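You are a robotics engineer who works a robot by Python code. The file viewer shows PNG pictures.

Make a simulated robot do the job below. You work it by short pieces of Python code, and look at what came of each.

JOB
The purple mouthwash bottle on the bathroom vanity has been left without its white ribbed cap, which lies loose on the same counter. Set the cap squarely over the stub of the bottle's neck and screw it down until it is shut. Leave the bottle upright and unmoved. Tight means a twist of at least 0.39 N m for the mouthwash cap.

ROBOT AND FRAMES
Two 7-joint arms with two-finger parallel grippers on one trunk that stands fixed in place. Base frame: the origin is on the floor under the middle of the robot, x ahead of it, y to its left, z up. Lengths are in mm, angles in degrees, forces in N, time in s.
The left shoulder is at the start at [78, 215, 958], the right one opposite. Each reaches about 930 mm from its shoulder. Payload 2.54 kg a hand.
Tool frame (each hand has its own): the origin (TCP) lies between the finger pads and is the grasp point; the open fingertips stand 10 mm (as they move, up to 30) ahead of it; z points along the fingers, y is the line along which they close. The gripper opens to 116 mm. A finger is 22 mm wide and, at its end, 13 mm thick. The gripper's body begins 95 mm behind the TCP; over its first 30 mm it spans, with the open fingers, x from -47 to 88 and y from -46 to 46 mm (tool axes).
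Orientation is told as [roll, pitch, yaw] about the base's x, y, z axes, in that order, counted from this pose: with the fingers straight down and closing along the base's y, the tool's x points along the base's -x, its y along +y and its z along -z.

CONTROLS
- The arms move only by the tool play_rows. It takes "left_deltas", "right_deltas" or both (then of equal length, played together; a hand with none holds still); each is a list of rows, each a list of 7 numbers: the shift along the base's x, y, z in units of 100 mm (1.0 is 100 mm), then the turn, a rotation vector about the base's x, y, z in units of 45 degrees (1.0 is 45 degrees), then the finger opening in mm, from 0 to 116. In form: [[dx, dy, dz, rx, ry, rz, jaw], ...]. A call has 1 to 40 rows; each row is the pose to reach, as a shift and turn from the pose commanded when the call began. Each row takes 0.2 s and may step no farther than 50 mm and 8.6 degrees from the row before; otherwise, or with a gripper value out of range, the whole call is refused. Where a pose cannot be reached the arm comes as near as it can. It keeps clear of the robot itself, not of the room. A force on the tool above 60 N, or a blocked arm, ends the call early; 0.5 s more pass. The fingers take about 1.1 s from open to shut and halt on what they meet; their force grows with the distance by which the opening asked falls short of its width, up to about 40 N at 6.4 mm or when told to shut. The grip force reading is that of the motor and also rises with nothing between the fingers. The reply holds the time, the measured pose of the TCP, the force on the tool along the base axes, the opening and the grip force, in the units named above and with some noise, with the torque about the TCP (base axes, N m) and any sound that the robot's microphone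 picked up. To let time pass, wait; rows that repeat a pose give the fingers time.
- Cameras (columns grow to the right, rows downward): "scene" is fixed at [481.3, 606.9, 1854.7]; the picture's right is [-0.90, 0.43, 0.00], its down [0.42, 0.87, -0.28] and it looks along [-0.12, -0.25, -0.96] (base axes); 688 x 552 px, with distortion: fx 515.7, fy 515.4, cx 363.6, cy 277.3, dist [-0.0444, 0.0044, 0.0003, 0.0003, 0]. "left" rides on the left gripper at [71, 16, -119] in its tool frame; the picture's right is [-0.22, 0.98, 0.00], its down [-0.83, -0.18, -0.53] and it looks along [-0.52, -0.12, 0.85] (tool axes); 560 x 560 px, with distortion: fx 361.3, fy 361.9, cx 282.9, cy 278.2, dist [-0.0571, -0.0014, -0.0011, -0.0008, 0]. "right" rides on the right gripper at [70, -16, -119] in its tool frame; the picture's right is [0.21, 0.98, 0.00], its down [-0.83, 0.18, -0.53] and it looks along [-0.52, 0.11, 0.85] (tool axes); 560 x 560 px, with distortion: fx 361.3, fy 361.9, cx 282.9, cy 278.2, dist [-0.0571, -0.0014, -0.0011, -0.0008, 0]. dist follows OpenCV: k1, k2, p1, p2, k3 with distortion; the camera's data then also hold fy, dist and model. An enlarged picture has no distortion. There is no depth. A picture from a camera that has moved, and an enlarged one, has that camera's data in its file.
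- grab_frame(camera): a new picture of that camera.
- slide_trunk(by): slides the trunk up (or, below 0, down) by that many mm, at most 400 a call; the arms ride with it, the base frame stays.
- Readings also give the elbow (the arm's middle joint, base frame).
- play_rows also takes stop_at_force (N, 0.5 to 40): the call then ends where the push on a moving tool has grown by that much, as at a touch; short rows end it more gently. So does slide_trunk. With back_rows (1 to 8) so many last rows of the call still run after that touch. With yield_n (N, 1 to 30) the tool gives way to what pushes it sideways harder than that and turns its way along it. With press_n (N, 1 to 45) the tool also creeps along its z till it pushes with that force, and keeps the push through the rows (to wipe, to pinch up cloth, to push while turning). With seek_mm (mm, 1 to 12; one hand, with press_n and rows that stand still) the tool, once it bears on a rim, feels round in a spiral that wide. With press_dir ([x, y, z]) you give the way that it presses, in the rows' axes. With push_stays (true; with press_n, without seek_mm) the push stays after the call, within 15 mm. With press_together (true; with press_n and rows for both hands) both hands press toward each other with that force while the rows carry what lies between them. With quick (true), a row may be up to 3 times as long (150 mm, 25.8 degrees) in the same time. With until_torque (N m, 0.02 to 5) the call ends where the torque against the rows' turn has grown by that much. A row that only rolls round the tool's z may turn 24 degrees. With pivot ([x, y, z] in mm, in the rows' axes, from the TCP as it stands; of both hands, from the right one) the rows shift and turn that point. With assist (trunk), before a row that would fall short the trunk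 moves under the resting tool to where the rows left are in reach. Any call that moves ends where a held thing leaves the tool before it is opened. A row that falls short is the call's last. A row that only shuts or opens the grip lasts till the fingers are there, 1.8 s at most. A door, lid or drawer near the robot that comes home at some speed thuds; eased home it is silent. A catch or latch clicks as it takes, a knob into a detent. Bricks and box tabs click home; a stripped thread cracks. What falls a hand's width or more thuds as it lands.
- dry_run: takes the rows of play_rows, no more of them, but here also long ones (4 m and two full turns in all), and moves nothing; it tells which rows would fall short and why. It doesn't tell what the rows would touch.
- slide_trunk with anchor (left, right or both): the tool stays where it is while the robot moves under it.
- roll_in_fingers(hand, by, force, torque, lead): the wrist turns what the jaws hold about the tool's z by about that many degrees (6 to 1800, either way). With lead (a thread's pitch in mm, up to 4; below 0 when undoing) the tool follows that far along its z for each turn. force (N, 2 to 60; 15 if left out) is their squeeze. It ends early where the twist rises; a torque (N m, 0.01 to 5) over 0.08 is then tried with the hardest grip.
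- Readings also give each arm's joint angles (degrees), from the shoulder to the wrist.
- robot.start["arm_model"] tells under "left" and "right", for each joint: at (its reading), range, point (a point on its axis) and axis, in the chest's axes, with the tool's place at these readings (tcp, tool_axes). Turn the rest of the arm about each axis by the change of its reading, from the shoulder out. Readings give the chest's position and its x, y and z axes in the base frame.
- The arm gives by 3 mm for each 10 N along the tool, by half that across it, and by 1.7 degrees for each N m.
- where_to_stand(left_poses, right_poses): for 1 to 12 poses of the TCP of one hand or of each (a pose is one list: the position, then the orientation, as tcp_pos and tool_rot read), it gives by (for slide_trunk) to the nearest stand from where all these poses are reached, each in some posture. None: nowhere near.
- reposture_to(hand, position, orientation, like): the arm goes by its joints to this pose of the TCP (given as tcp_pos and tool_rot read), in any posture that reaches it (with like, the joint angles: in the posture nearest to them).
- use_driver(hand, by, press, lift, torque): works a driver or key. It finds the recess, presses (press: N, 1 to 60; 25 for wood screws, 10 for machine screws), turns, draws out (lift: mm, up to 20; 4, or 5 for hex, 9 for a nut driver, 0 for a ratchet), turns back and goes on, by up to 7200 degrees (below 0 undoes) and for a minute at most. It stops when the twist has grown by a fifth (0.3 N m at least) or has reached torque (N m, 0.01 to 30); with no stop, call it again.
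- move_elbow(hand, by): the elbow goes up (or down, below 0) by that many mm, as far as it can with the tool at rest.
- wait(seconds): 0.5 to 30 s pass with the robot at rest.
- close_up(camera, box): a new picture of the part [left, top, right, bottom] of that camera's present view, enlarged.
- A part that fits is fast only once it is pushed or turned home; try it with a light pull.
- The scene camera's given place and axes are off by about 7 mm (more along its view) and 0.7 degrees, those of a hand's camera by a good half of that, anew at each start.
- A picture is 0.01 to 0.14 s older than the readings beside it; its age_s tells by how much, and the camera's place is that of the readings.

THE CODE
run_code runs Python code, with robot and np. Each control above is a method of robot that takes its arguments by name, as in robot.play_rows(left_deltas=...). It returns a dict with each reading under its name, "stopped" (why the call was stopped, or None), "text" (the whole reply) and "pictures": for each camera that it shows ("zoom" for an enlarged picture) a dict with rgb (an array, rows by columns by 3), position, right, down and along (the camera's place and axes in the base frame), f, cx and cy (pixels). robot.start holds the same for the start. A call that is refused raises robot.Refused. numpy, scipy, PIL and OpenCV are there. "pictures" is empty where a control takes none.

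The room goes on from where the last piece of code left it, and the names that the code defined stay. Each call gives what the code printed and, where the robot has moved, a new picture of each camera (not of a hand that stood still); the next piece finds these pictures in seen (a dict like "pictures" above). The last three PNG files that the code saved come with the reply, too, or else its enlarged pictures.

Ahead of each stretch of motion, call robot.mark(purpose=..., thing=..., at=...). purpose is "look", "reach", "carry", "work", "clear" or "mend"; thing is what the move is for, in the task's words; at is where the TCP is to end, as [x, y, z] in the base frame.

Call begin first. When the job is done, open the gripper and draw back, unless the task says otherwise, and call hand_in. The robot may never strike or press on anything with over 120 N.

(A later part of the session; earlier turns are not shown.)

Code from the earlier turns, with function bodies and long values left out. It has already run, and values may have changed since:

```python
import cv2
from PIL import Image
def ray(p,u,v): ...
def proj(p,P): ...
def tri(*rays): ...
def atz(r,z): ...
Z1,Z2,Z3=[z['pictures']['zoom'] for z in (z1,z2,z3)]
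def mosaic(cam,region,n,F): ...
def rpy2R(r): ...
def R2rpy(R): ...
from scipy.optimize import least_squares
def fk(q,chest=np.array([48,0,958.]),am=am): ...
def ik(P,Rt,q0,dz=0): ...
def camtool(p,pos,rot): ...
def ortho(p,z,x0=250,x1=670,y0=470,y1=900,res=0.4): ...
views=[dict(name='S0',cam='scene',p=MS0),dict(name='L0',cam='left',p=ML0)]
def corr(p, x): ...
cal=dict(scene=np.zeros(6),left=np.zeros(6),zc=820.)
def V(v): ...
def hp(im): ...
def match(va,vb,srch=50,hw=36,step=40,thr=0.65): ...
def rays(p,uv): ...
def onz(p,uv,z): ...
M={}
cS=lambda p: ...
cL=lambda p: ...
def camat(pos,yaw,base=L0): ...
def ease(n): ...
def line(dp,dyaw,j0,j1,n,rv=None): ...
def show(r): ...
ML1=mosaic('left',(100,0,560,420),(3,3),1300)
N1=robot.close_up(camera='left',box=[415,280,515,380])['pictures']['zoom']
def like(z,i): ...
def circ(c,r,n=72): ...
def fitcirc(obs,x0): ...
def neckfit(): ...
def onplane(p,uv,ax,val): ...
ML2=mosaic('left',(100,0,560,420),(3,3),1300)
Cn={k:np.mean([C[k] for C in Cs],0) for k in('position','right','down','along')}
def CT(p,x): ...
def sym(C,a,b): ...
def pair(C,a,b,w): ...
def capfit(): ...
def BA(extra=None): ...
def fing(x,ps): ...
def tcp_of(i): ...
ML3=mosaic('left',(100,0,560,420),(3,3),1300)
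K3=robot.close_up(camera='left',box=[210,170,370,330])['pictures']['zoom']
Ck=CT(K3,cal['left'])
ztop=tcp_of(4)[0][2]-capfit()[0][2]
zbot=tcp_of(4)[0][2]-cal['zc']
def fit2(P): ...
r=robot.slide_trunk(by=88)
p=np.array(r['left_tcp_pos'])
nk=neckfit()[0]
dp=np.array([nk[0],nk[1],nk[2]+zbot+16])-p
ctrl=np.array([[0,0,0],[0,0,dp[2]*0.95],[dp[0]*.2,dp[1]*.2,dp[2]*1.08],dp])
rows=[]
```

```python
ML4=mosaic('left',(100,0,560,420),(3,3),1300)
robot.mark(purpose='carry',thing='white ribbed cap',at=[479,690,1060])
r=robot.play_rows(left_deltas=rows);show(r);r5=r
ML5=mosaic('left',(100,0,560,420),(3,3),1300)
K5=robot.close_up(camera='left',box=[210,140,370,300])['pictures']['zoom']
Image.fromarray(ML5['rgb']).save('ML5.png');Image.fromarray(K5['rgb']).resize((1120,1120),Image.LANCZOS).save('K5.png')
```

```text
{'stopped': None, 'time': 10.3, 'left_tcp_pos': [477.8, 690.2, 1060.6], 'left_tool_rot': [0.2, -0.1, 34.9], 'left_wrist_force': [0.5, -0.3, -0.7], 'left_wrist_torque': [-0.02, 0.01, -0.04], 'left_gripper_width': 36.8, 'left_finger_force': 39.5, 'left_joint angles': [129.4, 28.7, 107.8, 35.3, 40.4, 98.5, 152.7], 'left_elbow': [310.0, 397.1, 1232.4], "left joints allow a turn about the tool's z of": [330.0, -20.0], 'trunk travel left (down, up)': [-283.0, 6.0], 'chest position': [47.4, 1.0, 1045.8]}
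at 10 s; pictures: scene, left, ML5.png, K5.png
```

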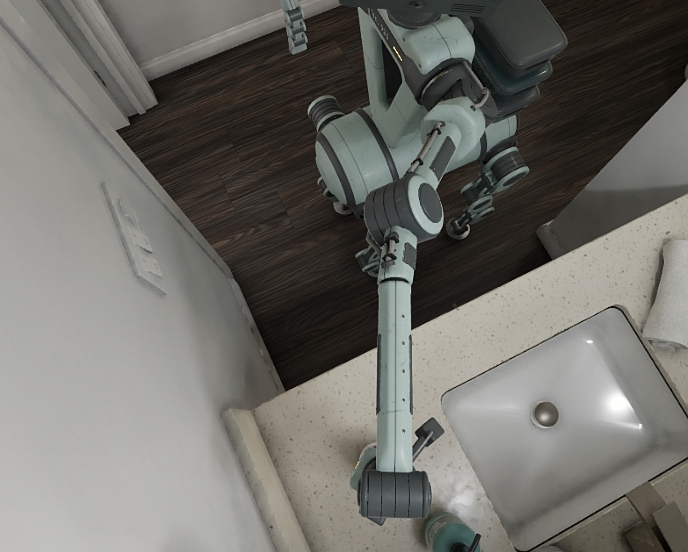

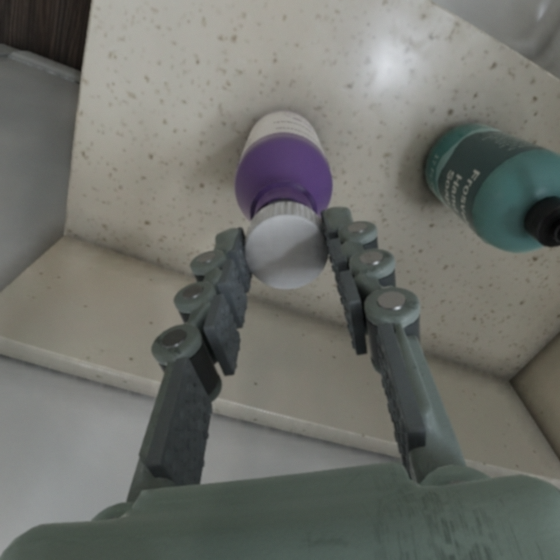

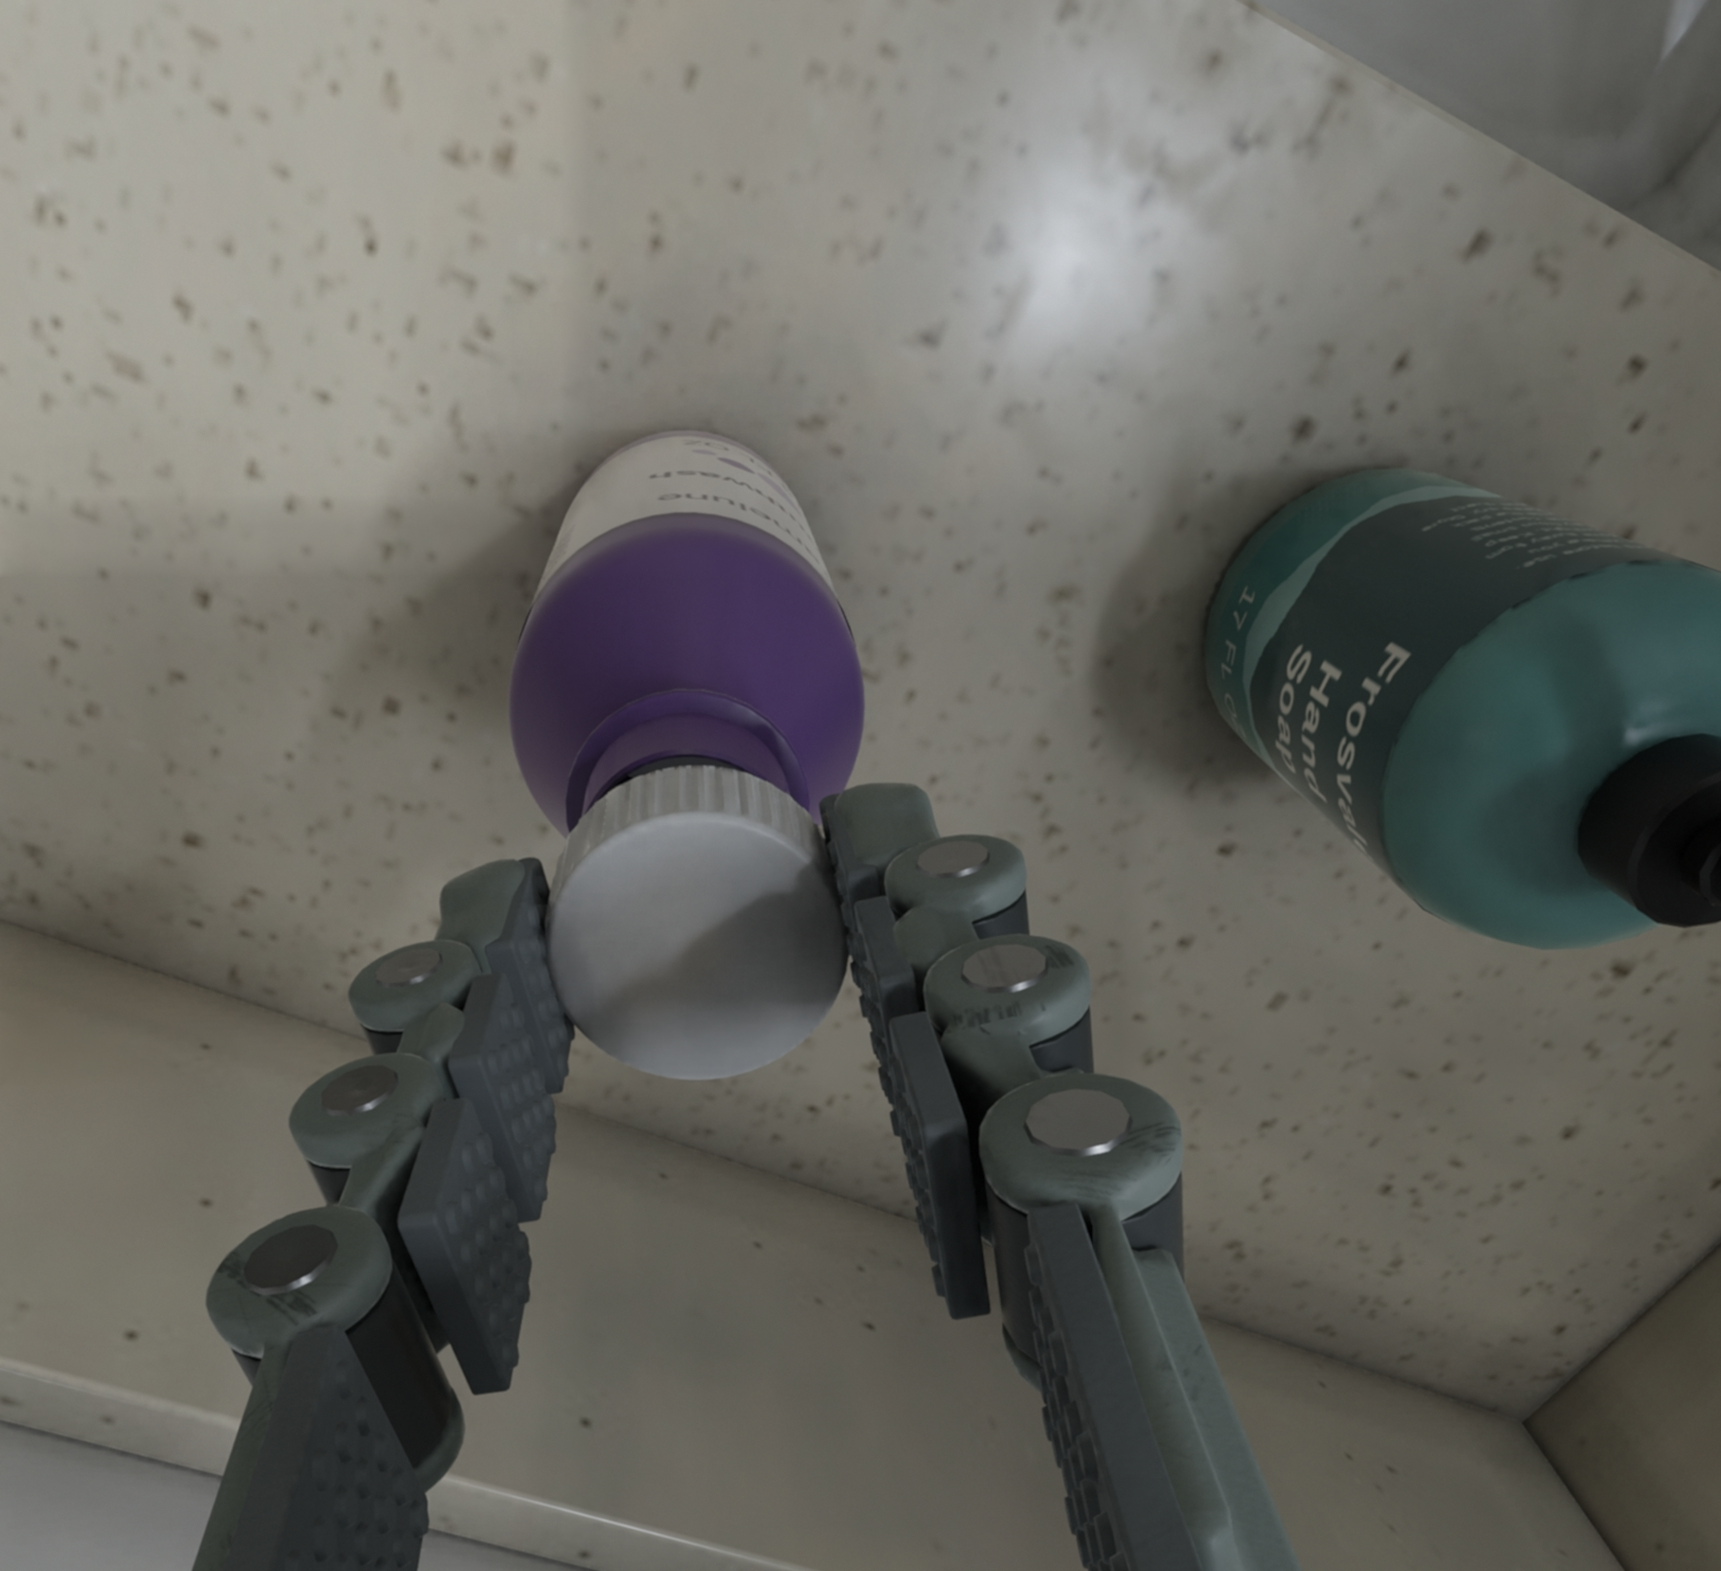

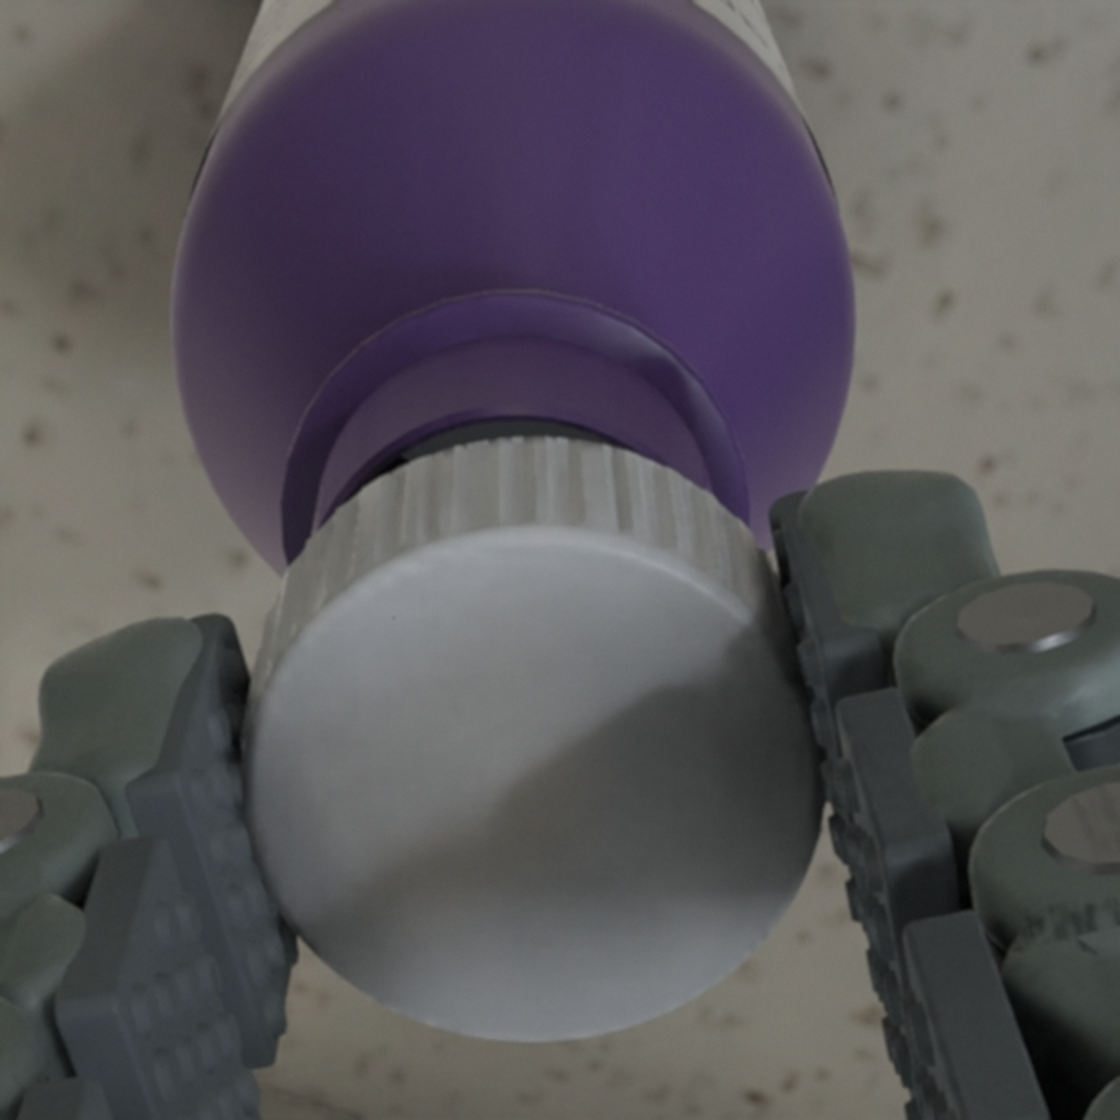

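```python
views.append(dict(name='L4',cam='left',p=ML4));views.append(dict(name='L5',cam='left',p=ML5))
for a in (0,2): M[(a,5)]=match(views[a],views[5],srch=10,step=30)
for a in (0,1,2): M[(a,6)]=match(views[a],views[6],srch=10,step=40)
BA(fing)
nk=neckfit()[0];print(nk,tcp_of(6))
P5=like(K5,6)
col5=np.array([(281,520),(305,415),(390,325),(515,289),(640,326),(720,410),(749,500)])/2-.25
print('collar',fitcirc([(P5,col5),(like(N1,2),[(124,262),(140,212),(190,167),(245,151),(135,296)]),(like(Z1,0),[(378,340),(423,294.5),(391,308)])],[479,690,997,19]))
print('stub foot',fitcirc([(P5,np.array([(320,490),(375,392),(517,336),(650,385),(708,470)])/2-.25),(like(N1,2),[(146,262),(165,214),(215,178),(260,168)])],[479,690,997,16]))
rim=onz(P5,np.array([(520,407),(400,440),(340,490),(630,436)])/2-.25,nk[2]);print(np.linalg.norm(rim[:,:2]-nk[:2],axis=1))
im=cv2.resize(K5['rgb'],None,fx=2,fy=2,interpolation=cv2.INTER_CUBIC)
T,rr=tcp_of(6);Rt=rpy2R(rr)
for c,rad,colr in((nk[:3],nk[3],(0,255,0)),(T+Rt@[0,0,32.1],18.9,(255,0,0)),(T+Rt@[0,0,16.1],18.7,(255,255,0))):
    print(c)
    for u,v in proj(P5,circ(c,rad)): cv2.circle(im,(int(2*u+1),int(2*v+1)),1,colr,-1)
Image.fromarray(im).save('ov.png')
print('soap pump collar',tri(ray(V(views[0]),955,1025),ray(V(views[6]),1690,840)))
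```

```text
{'scene': array([ 2.92,  1.61,  0.85, -0.47,  0.65,  0.31]), 'left': array([-1.68, -1.  , -7.78, -0.24, -0.1 ,  0.06]), 'zc': np.float64(824.5232990482223)}
S0 [ 0.  0.  0. -0.  0.  0.]
L0 [ 0.75  0.19 -0.35  0.01  0.08  0.05]
L1 [-1.04  1.24  0.54 -0.02  0.01  0.  ]
L2 [-0.07 -0.89 -0.73  0.05 -0.03 -0.09]
L3 [-0.64  0.35 -0.61 -0.07 -0.01  0.06]
L4 [ 0.4  -0.45  0.38  0.05 -0.01 -0.01]
L5 [ 0.7  -0.8   0.55 -0.01 -0.05 -0.01]
[ 479.66  689.72 1012.77   15.96] (array([ 478.6 ,  690.25, 1060.93]), array([ 0.24,  0.09, 34.99]))
collar (array([479.92, 689.79, 995.64,  18.88]), np.float64(0.3633191210592557))
stub foot (array([480.01, 690.02, 996.72,  15.93]), np.float64(0.18143138628988886))
[15.5  15.48 15.81 15.68]
[ 479.66  689.72 1012.77]
[ 478.48  690.33 1028.83]
[ 478.54  690.29 1044.83]
soap pump collar (array([425.43, 855.45, 977.88]), [0.29, 0.29])
at 10 s; pictures: ov.png
```

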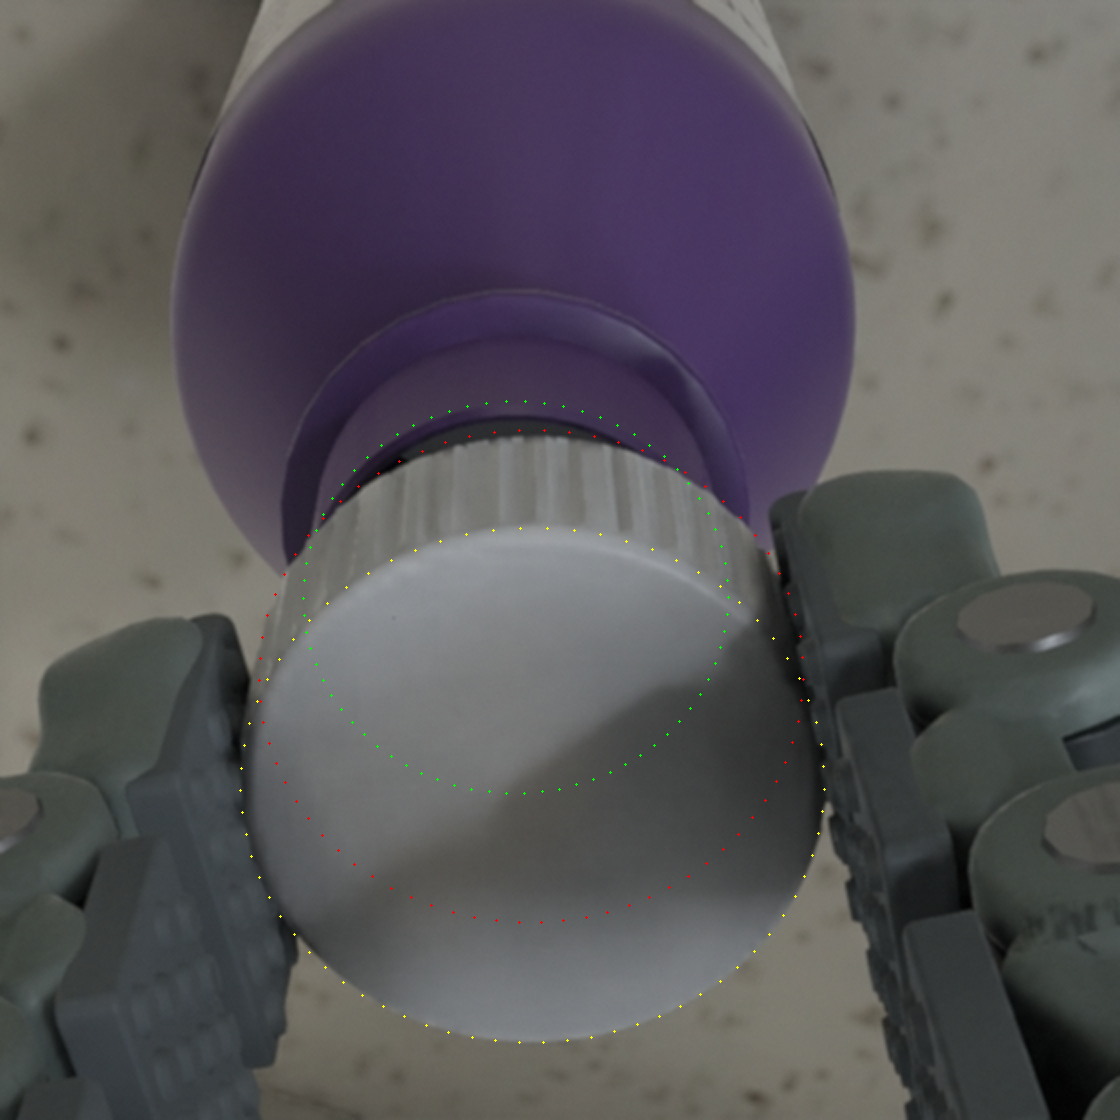

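```python
robot.mark(purpose='carry',thing='white ribbed cap',at=[479.8,689.7,1034])
rows=[[0.0115*min(1,(k+1)/2),-0.006*min(1,(k+1)/2),-z/100,0,0,0,0] for k,z in enumerate([4,9,13,16,19,21.5,24,26,28,30,32])]
r=robot.play_rows(left_deltas=rows,stop_at_force=4);show(r);r6=r
ML6=mosaic('left',(100,0,560,420),(3,3),1300)
K6=robot.close_up(camera='left',box=[210,140,370,300])['pictures']['zoom']
Image.fromarray(K6['rgb']).resize((1120,1120),Image.LANCZOS).save('K6.png')
def locate(Mx,refs=(0,2,6)):
    v=dict(name='x',cam='left',p=Mx)
    ms=[(a,match(views[a],v,srch=12,step=40)) for a in refs];ms=[(a,m) for a,m in ms if len(m)>3]
    def f(e):
        p=corr(Mx,cal['left']+e);r=[e/np.array([1,1,1,.2,.2,.2])]
        for a,m in ms:
            d=((onz(V(views[a]),m[:,:2],cal['zc'])-onz(p,m[:,2:],cal['zc']))[:,:2]).ravel()/0.15
            r.append(np.sign(d)*np.sqrt(2*np.log1p(d*d/2)))
        return np.concatenate(r)
    v['e']=least_squares(f,np.zeros(6)).x
    views.append(v);o=tcp_of(len(views)-1);views.pop()
    print('located',o,[len(m) for a,m in ms]);return V(v),o
P6,_=locate(ML6)
```

```text
{'stopped': "stopped in row 11 (left hand): the force on the tool changed by as much as was asked; the commanded pose now lies on the row's line, as far along as the tool got", 'time': 13.0, 'left_tcp_pos': [479.2, 690.1, 1035.4], 'left_tool_rot': [0.3, 0.0, 35.0], 'left_wrist_force': [-0.9, -1.0, 3.3], 'left_wrist_torque': [0.05, -0.03, 0.03], 'left_gripper_width': 36.8, 'left_finger_force': 40.0, 'left_joint angles': [128.9, 27.4, 110.3, 40.7, 38.8, 93.9, 151.6], 'left_elbow': [318.6, 393.3, 1228.9], "left joints allow a turn about the tool's z of": [340.0, -20.0], 'trunk travel left (down, up)': [-282.0, 7.0], 'chest position': [47.2, 0.8, 1045.4], 'stopped in row 11 (left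 hand)': "the force on the tool changed by as much as was asked; the commanded pose now lies on the row's line, as far along as the tool got"}
located (array([ 479.68,  689.85, 1034.97]), array([ 0.37, -0.  , 35.04])) [126, 102, 175]
at 13 s; pictures: scene, left, K6.png
```

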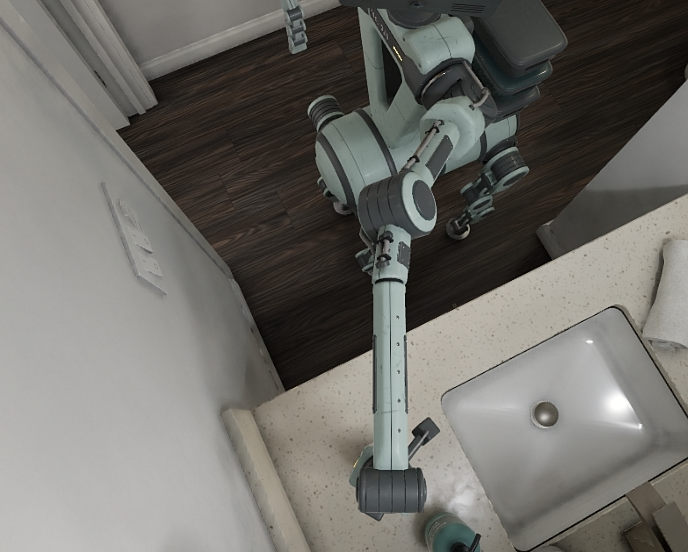

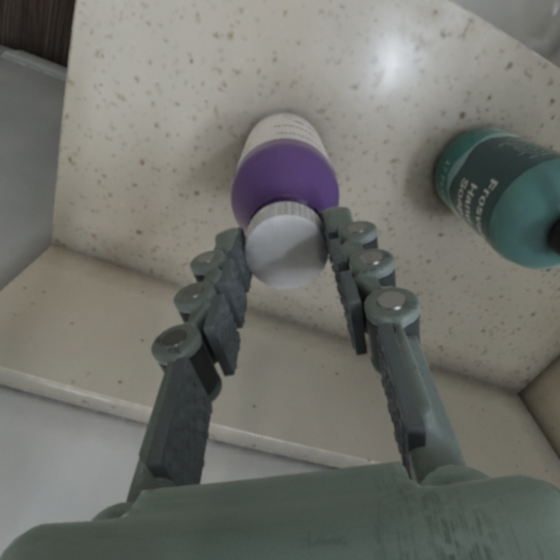

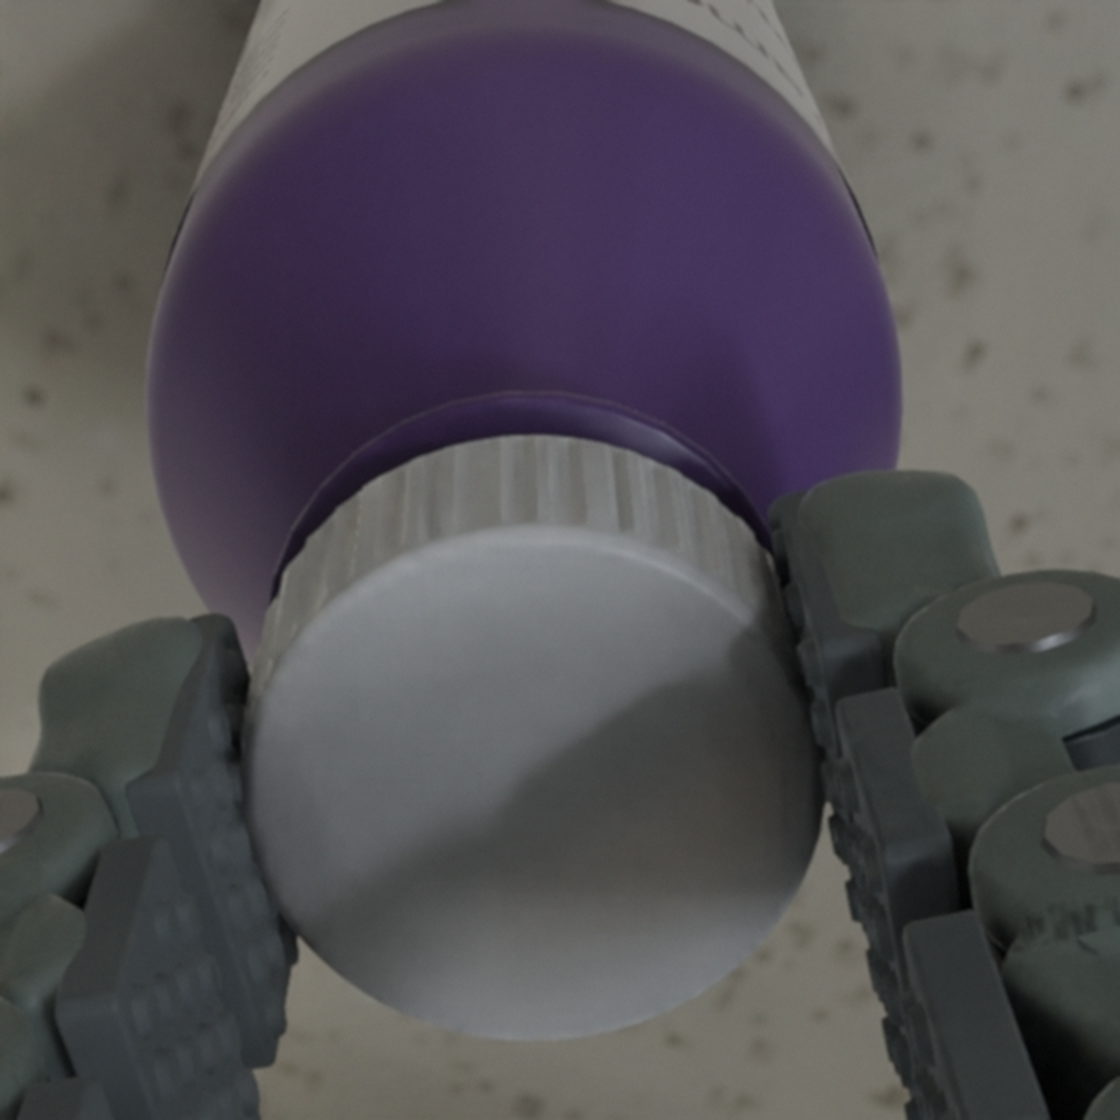

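```python
def unwrap(P,c=(479.9,689.9),rad=33.5,z0=826,z1=960):
    a=np.radians(np.arange(0,360,0.25));zs=np.arange(z1,z0,-0.6);A,Zs=np.meshgrid(a,zs)
    N=np.c_[np.cos(A).ravel(),np.sin(A).ravel(),0*A.ravel()]
    X=np.c_[c[0]+rad*N[:,0],c[1]+rad*N[:,1],Zs.ravel()]
    uv=proj(P,X).astype(np.float32);uv[((P['position']-X)*N).sum(1)<0]=-5
    im=cv2.remap(P['rgb'],uv[:,0].reshape(A.shape),uv[:,1].reshape(A.shape),cv2.INTER_CUBIC)
    for d_ in range(0,360,10):
        cv2.line(im,(d_*4,0),(d_*4,8),(255,255,0),1)
        if d_%30==0: cv2.putText(im,str(d_),(d_*4+2,20),0,0.4,(255,255,0))
    return im
print('base',fit2(onz(V(views[3]),[(1470,790),(1500,690),(1580,592),(1715,518),(1490,865)],cal['zc']+3)))
robot.mark(purpose='work',thing='white ribbed cap',at=[479.7,689.9,1032])
rows=[[0,0,0,0,0,-a/45,0] for a in np.cumsum([3,7,11]+[15]*10+[9])]
r=robot.play_rows(left_deltas=[[float(x) for x in w] for w in rows],press_n=15,until_torque=0.17);show(r);r7=r
ML7=mosaic('left',(100,0,560,420),(3,3),1300)
K7=robot.close_up(camera='left',box=[190,100,390,300])['pictures']['zoom']
Image.fromarray(K7['rgb']).resize((1120,1120),Image.LANCZOS).save('K7.png')
P7,_=locate(ML7)
Image.fromarray(np.vstack([unwrap(p) for p in (V(views[1]),V(views[2]),V(views[5]),P6,P7)])).save('uw.png')
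```

```text
base (array([479.81, 690.03,  32.4 ]), np.float64(0.07090849197584248))
{'stopped': None, 'time': 16.2, 'left_tcp_pos': [479.5, 689.8, 1032.0], 'left_tool_rot': [0.1, 0.1, -144.9], 'left_wrist_force': [0.2, 1.4, 14.3], 'left_wrist_torque': [-0.2, -0.07, 0.03], 'left_gripper_width': 36.8, 'left_finger_force': 39.7, 'left_joint angles': [137.0, 31.5, 129.0, 41.0, 16.9, 89.6, -20.8], 'left_elbow': [286.3, 410.0, 1250.6], "left joints allow a turn about the tool's z of": [160.0, -200.0], 'trunk travel left (down, up)': [-282.0, 7.0], 'chest position': [47.9, 0.2, 1046.0]}
located (array([ 479.27,  688.57, 1033.03]), array([   0.21,    0.16, -144.73])) [147, 96, 99]
at 16 s; pictures: scene, left, K7.png, uw.png
```

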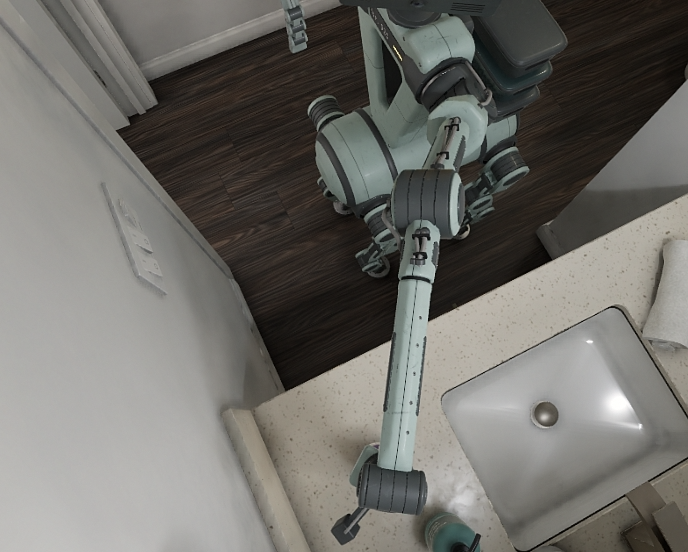

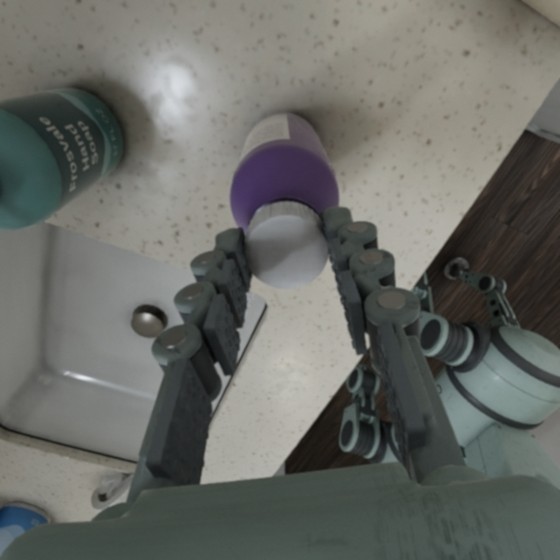

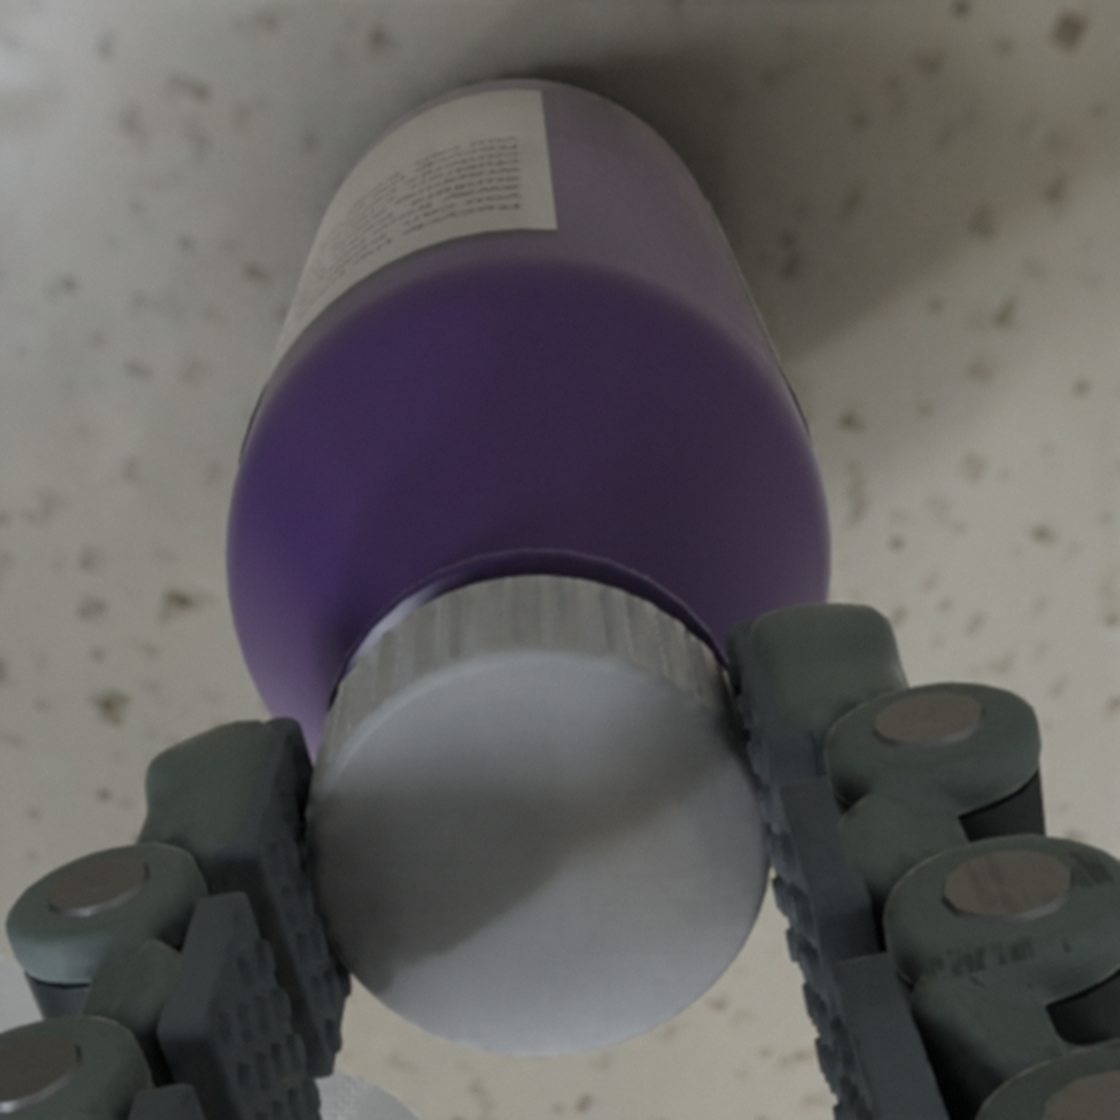

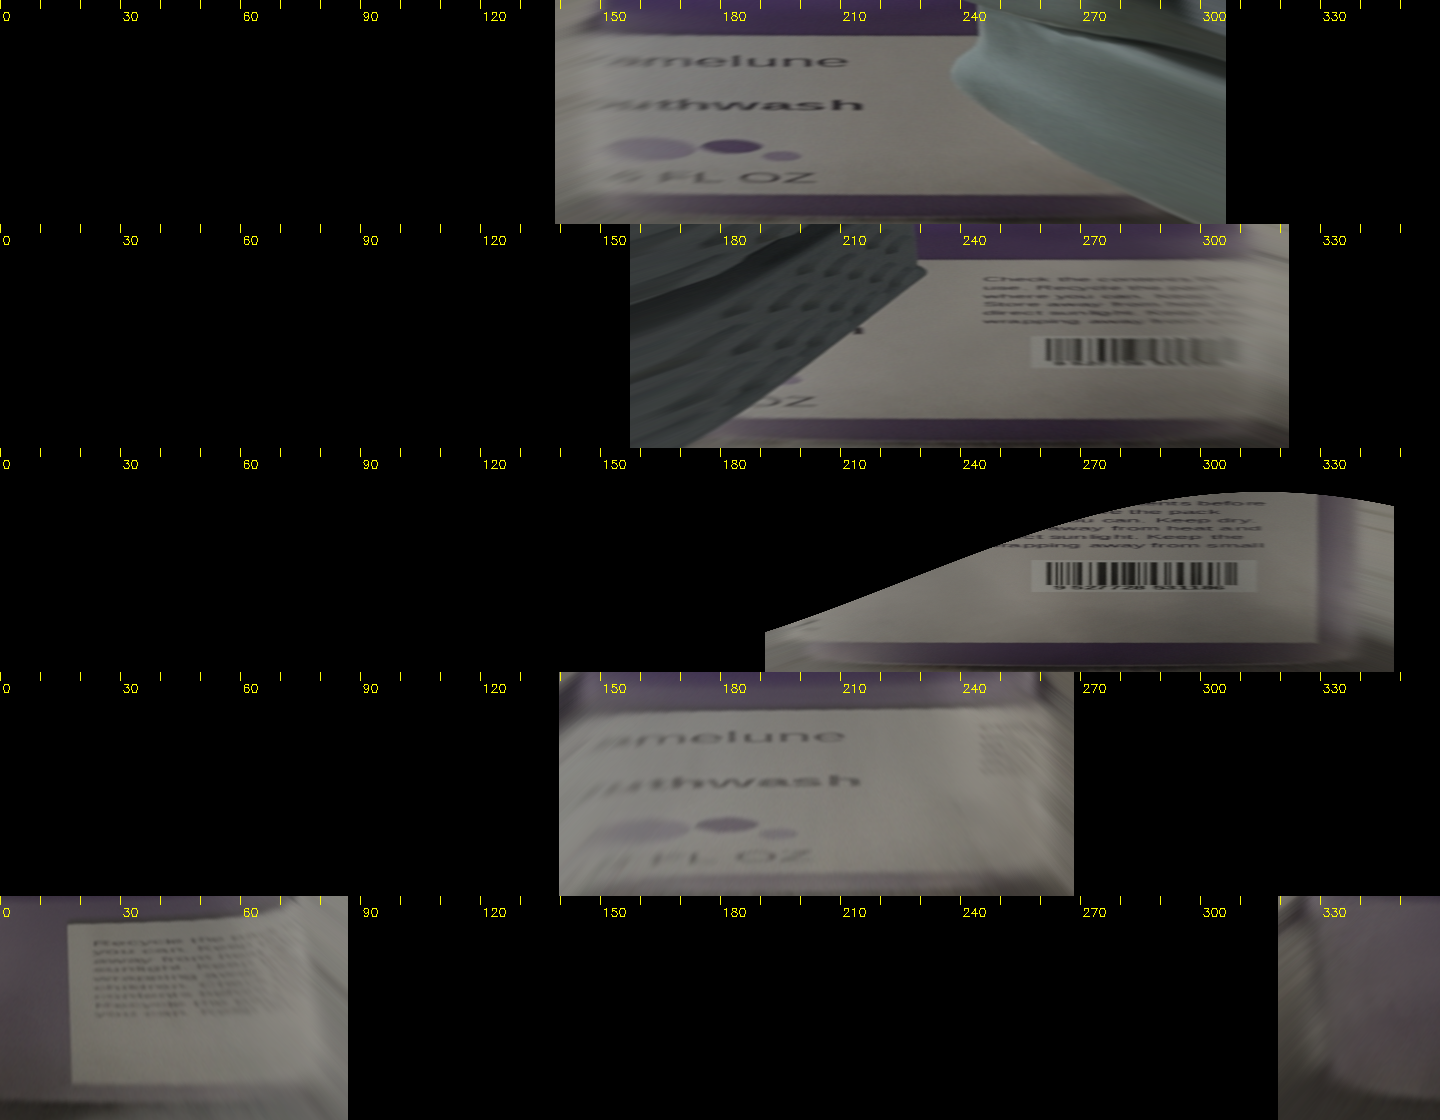

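```python
robot.mark(purpose='work',thing='white ribbed cap',at=[479.8,689.9,1031])
ang=np.cumsum([4,8]+[12]*10+[8,4])
rows=[[0.004*min(1,(k+1)/4),0.012*min(1,(k+1)/4),0,0,0,-float(a)/45,0] for k,a in enumerate(ang)]
print(robot.dry_run(left_deltas=rows)['text'])
r=robot.play_rows(left_deltas=rows,press_n=18,until_torque=0.15);show(r);r8=r
def look(tag):
    Mx=mosaic('left',(100,0,560,420),(3,3),1300)
    K=robot.close_up(camera='left',box=[190,100,390,300])['pictures']['zoom']
    Image.fromarray(K['rgb']).resize((1120,1120),Image.LANCZOS).save(f'K{tag}.png')
    P,o=locate(Mx)
    Image.fromarray(np.vstack([unwrap(p) for p in (V(views[1]),V(views[5]),P7,P)])).save(f'uw{tag}.png')
    Kc=dict(K);Kc.update({k:P[k] for k in('position','right','down','along')})
    return P,Kc,o
P8,K8,o8=look(8)
```

```text
every row is in reach
{'stopped': 'stopped in row 10 (left hand): the torque grew by the amount asked; the commanded pose is now the measured one', 'time': 18.9, 'left_tcp_pos': [480.0, 686.6, 1032.0], 'left_tool_rot': [0.6, 0.0, 116.7], 'left_wrist_force': [-1.2, -1.4, 3.7], 'left_wrist_torque': [-0.07, 0.12, -0.02], 'left_gripper_width': 36.8, 'left_finger_force': 40.1, 'left_joint angles': [140.6, 35.4, 141.2, 39.8, 2.5, 90.0, -113.9], 'left_elbow': [265.1, 429.2, 1248.8], "left joints allow a turn about the tool's z of": [60.0, -300.0], 'trunk travel left (down, up)': [-282.0, 7.0], 'chest position': [48.3, 0.5, 1045.7], 'stopped in row 10 (left hand)': 'the torque grew by the amount asked; the commanded pose is now the measured one'}
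located (array([ 480.14,  688.59, 1032.01]), array([  0.87,  -0.02, 116.72])) [142, 116, 43]
at 19 s; pictures: scene, left, K8.png, uw8.png
```

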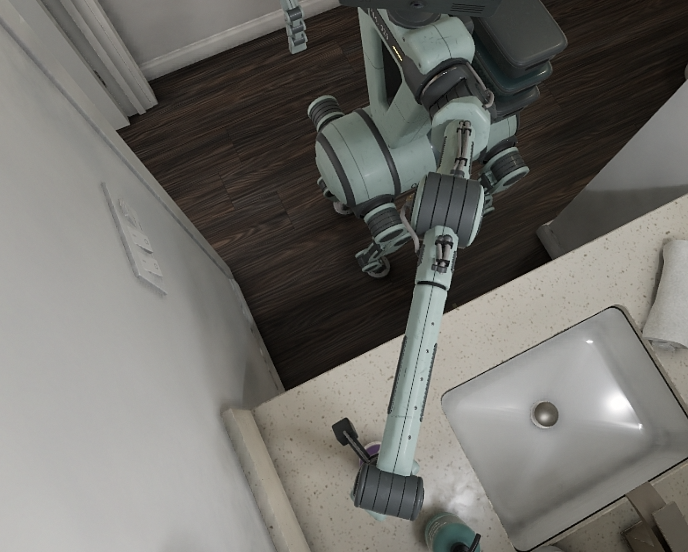

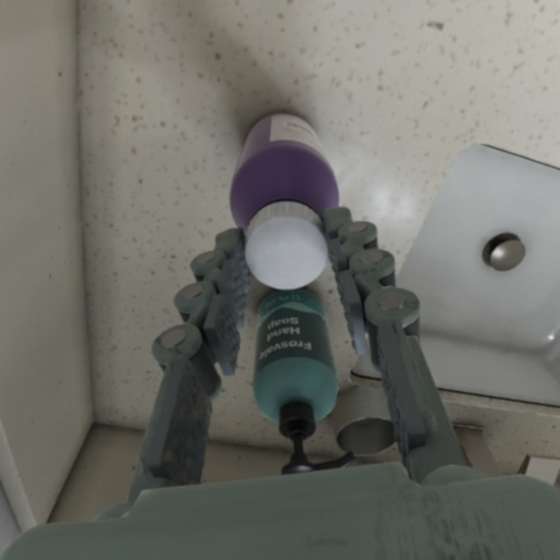

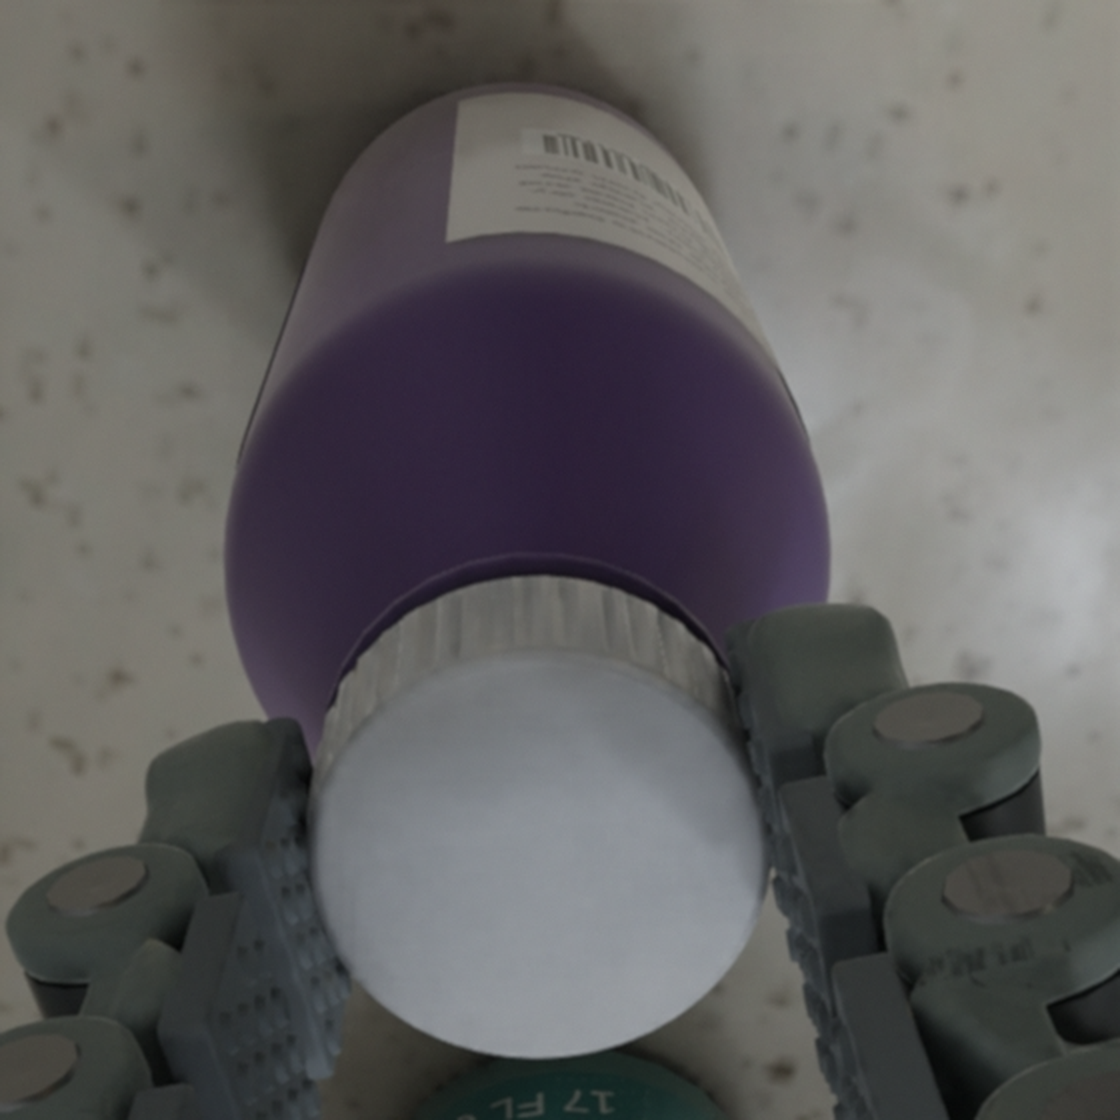

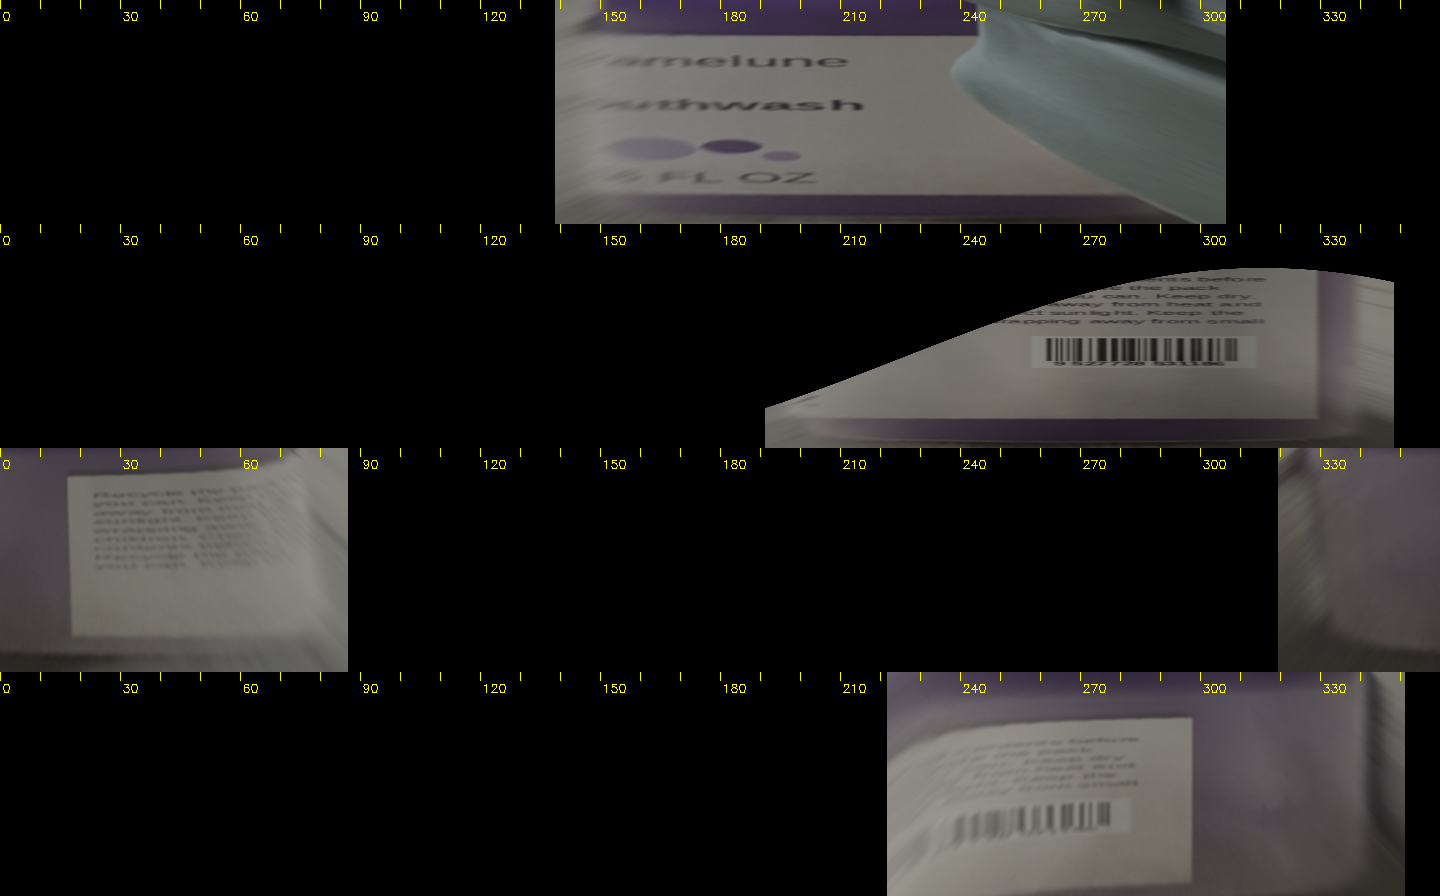

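```python
print(r8['text'])
def edgepts(P,z,sign,c=(479.9,689.9),rad=33.5,angs=None,win=22):
    out=[];g=cv2.GaussianBlur(P['rgb'][...,1].astype(np.float32),(0,0),0.7)
    for a in np.radians(angs):
        zs=np.arange(z-win,z+win,0.2)
        uv=proj(P,np.c_[np.full(len(zs),c[0]+rad*np.cos(a)),np.full(len(zs),c[1]+rad*np.sin(a)),zs]).astype(np.float32)
        v=cv2.remap(g,uv[:,0][None],uv[:,1][None],cv2.INTER_CUBIC)[0]
        dv=np.gradient(cv2.GaussianBlur(v[None],(0,0),3)[0])*sign
        out.append(uv[dv[3:-3].argmax()+3])
    return np.array(out,float)
def rfit(P,rad=None):
    f=(lambda x:np.linalg.norm(P[:,:2]-x[:2],axis=1)-(x[2] if rad is None else rad))
    r=least_squares(f,[480,690,33] if rad is None else [480,690],loss='soft_l1',f_scale=0.1);return r.x,np.median(np.abs(r.fun)).round(3)
ob=[(V(views[1]),edgepts(V(views[1]),843.6,1,angs=range(165,260,4),win=5)),(V(views[5]),edgepts(V(views[5]),843.6,1,angs=range(215,322,4),win=5)),(V(views[6]),edgepts(V(views[6]),843.6,1,angs=range(165,245,4),win=5))]
ot=[(V(views[1]),edgepts(V(views[1]),939,-1,angs=range(160,240,4),win=5)),(V(views[2]),edgepts(V(views[2]),939,-1,angs=range(235,300,4),win=5)),(V(views[6]),edgepts(V(views[6]),939,-1,angs=range(165,245,4),win=5))]
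LB=fitcirc(ob,[480,690,843,33]);LT=fitcirc(ot,[480,690,939,33]);print(LB,LT);LB=LB[0];LT=LT[0]
def bottle(P,angs):
    b=rfit(onz(P,edgepts(P,LB[2],1,angs=angs),LB[2]),LB[3]);t=rfit(onz(P,edgepts(P,LT[2],-1,angs=angs),LT[2]),LT[3])
    print('label foot',b,'label top',t)
bottle(K8,range(244,296,3));bottle(P7,range(20,62,3));bottle(P6,range(165,245,4))
print('collar',rfit(onz(K8,np.array([(340,672),(400,603),(470,564),(540,553),(620,570),(690,622),(722,665)])/2-.25,995.6),18.88))
```

```text
time: 18.9
left_tcp_pos: [480.0, 686.6, 1032.0]
left_tool_rot: [0.6, 0.0, 116.7]
left_wrist_force: [-1.2, -1.4, 3.7]
left_wrist_torque: [-0.07, 0.12, -0.02]
left_gripper_width: 36.8
left_finger_force: 40.1
left_joint angles: [140.6, 35.4, 141.2, 39.8, 2.5, 90.0, -113.9]
left_elbow: [265.1, 429.2, 1248.8]
right_tcp_pos: [330.5, 39.0, 1235.6]
right_tool_rot: [0.0, 0.0, 0.0]
right_wrist_force: [0.1, -0.4, -0.4]
right_wrist_torque: [0.02, 0.0, 0.01]
right_gripper_width: 116.2
right_finger_force: 0.1
right_joint angles: [139.5, 10.4, -76.1, 79.0, -41.3, 115.3, -93.3]
right_elbow: [299.2, -257.4, 1313.2]
left joints allow a turn about the tool's z of: [60.0, -300.0]
trunk travel left (down, up): [-282.0, 7.0]
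chest position: [48.3, 0.5, 1045.7]
chest axes: [[1.0, 0.0, 0.0006], [0.0, 1.0, 0.0008], [-0.0006, -0.0008, 1.0]]
stopped in row 10 (left hand): the torque grew by the amount asked; the commanded pose is now the measured one
(array([479.92, 689.79, 843.34,  33.38]), np.float64(0.13334266365819758)) (array([479.92, 689.83, 938.68,  33.37]), np.float64(0.125059325814469))
label foot (array([479.58, 688.13]), np.float64(0.04)) label top (array([479.63, 688.37]), np.float64(0.02))
label foot (array([480.14, 689.25]), np.float64(0.164)) label top (array([479.35, 689.05]), np.float64(0.017))
label foot (array([479.34, 689.71]), np.float64(0.057)) label top (array([479.47, 689.96]), np.float64(0.012))
collar (array([479.89, 688.64]), np.float64(0.157))
at 19 s; pictures: none, as the robot has not moved
```

```python
robot.mark(purpose='work',thing='white ribbed cap',at=[479.7,688.4,1031])
ang=[0,0,0,0.5,2]+list(np.arange(4.5,25,2.5))
rows=[[-0.004*min(1,(k+1)/2),0,0,0,0,-float(a)/45,0] for k,a in enumerate(ang)]
r=robot.play_rows(left_deltas=rows,press_n=42,until_torque=0.5);show(r);r9=r
P9,K9,o9=look(9)
```

```text
{'stopped': None, 'time': 23.9, 'left_tcp_pos': [480.7, 684.5, 1031.3], 'left_tool_rot': [-0.7, -0.7, 93.1], 'left_wrist_force': [0.1, -1.6, 43.3], 'left_wrist_torque': [-0.19, 0.14, 0.48], 'left_gripper_width': 36.8, 'left_finger_force': 39.8, 'left_joint angles': [142.5, 35.7, 143.9, 42.7, -0.9, 86.9, -135.8], 'left_elbow': [261.9, 428.5, 1256.4], "left joints allow a turn about the tool's z of": [30.0, -330.0], 'trunk travel left (down, up)': [-282.0, 7.0], 'chest position': [45.4, -3.3, 1046.4]}
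located (array([ 482.06,  683.86, 1031.73]), array([-0.44, -0.67, 93.25])) [122, 123, 73]
at 24 s; pictures: scene, right, left, K9.png, uw9.png
```

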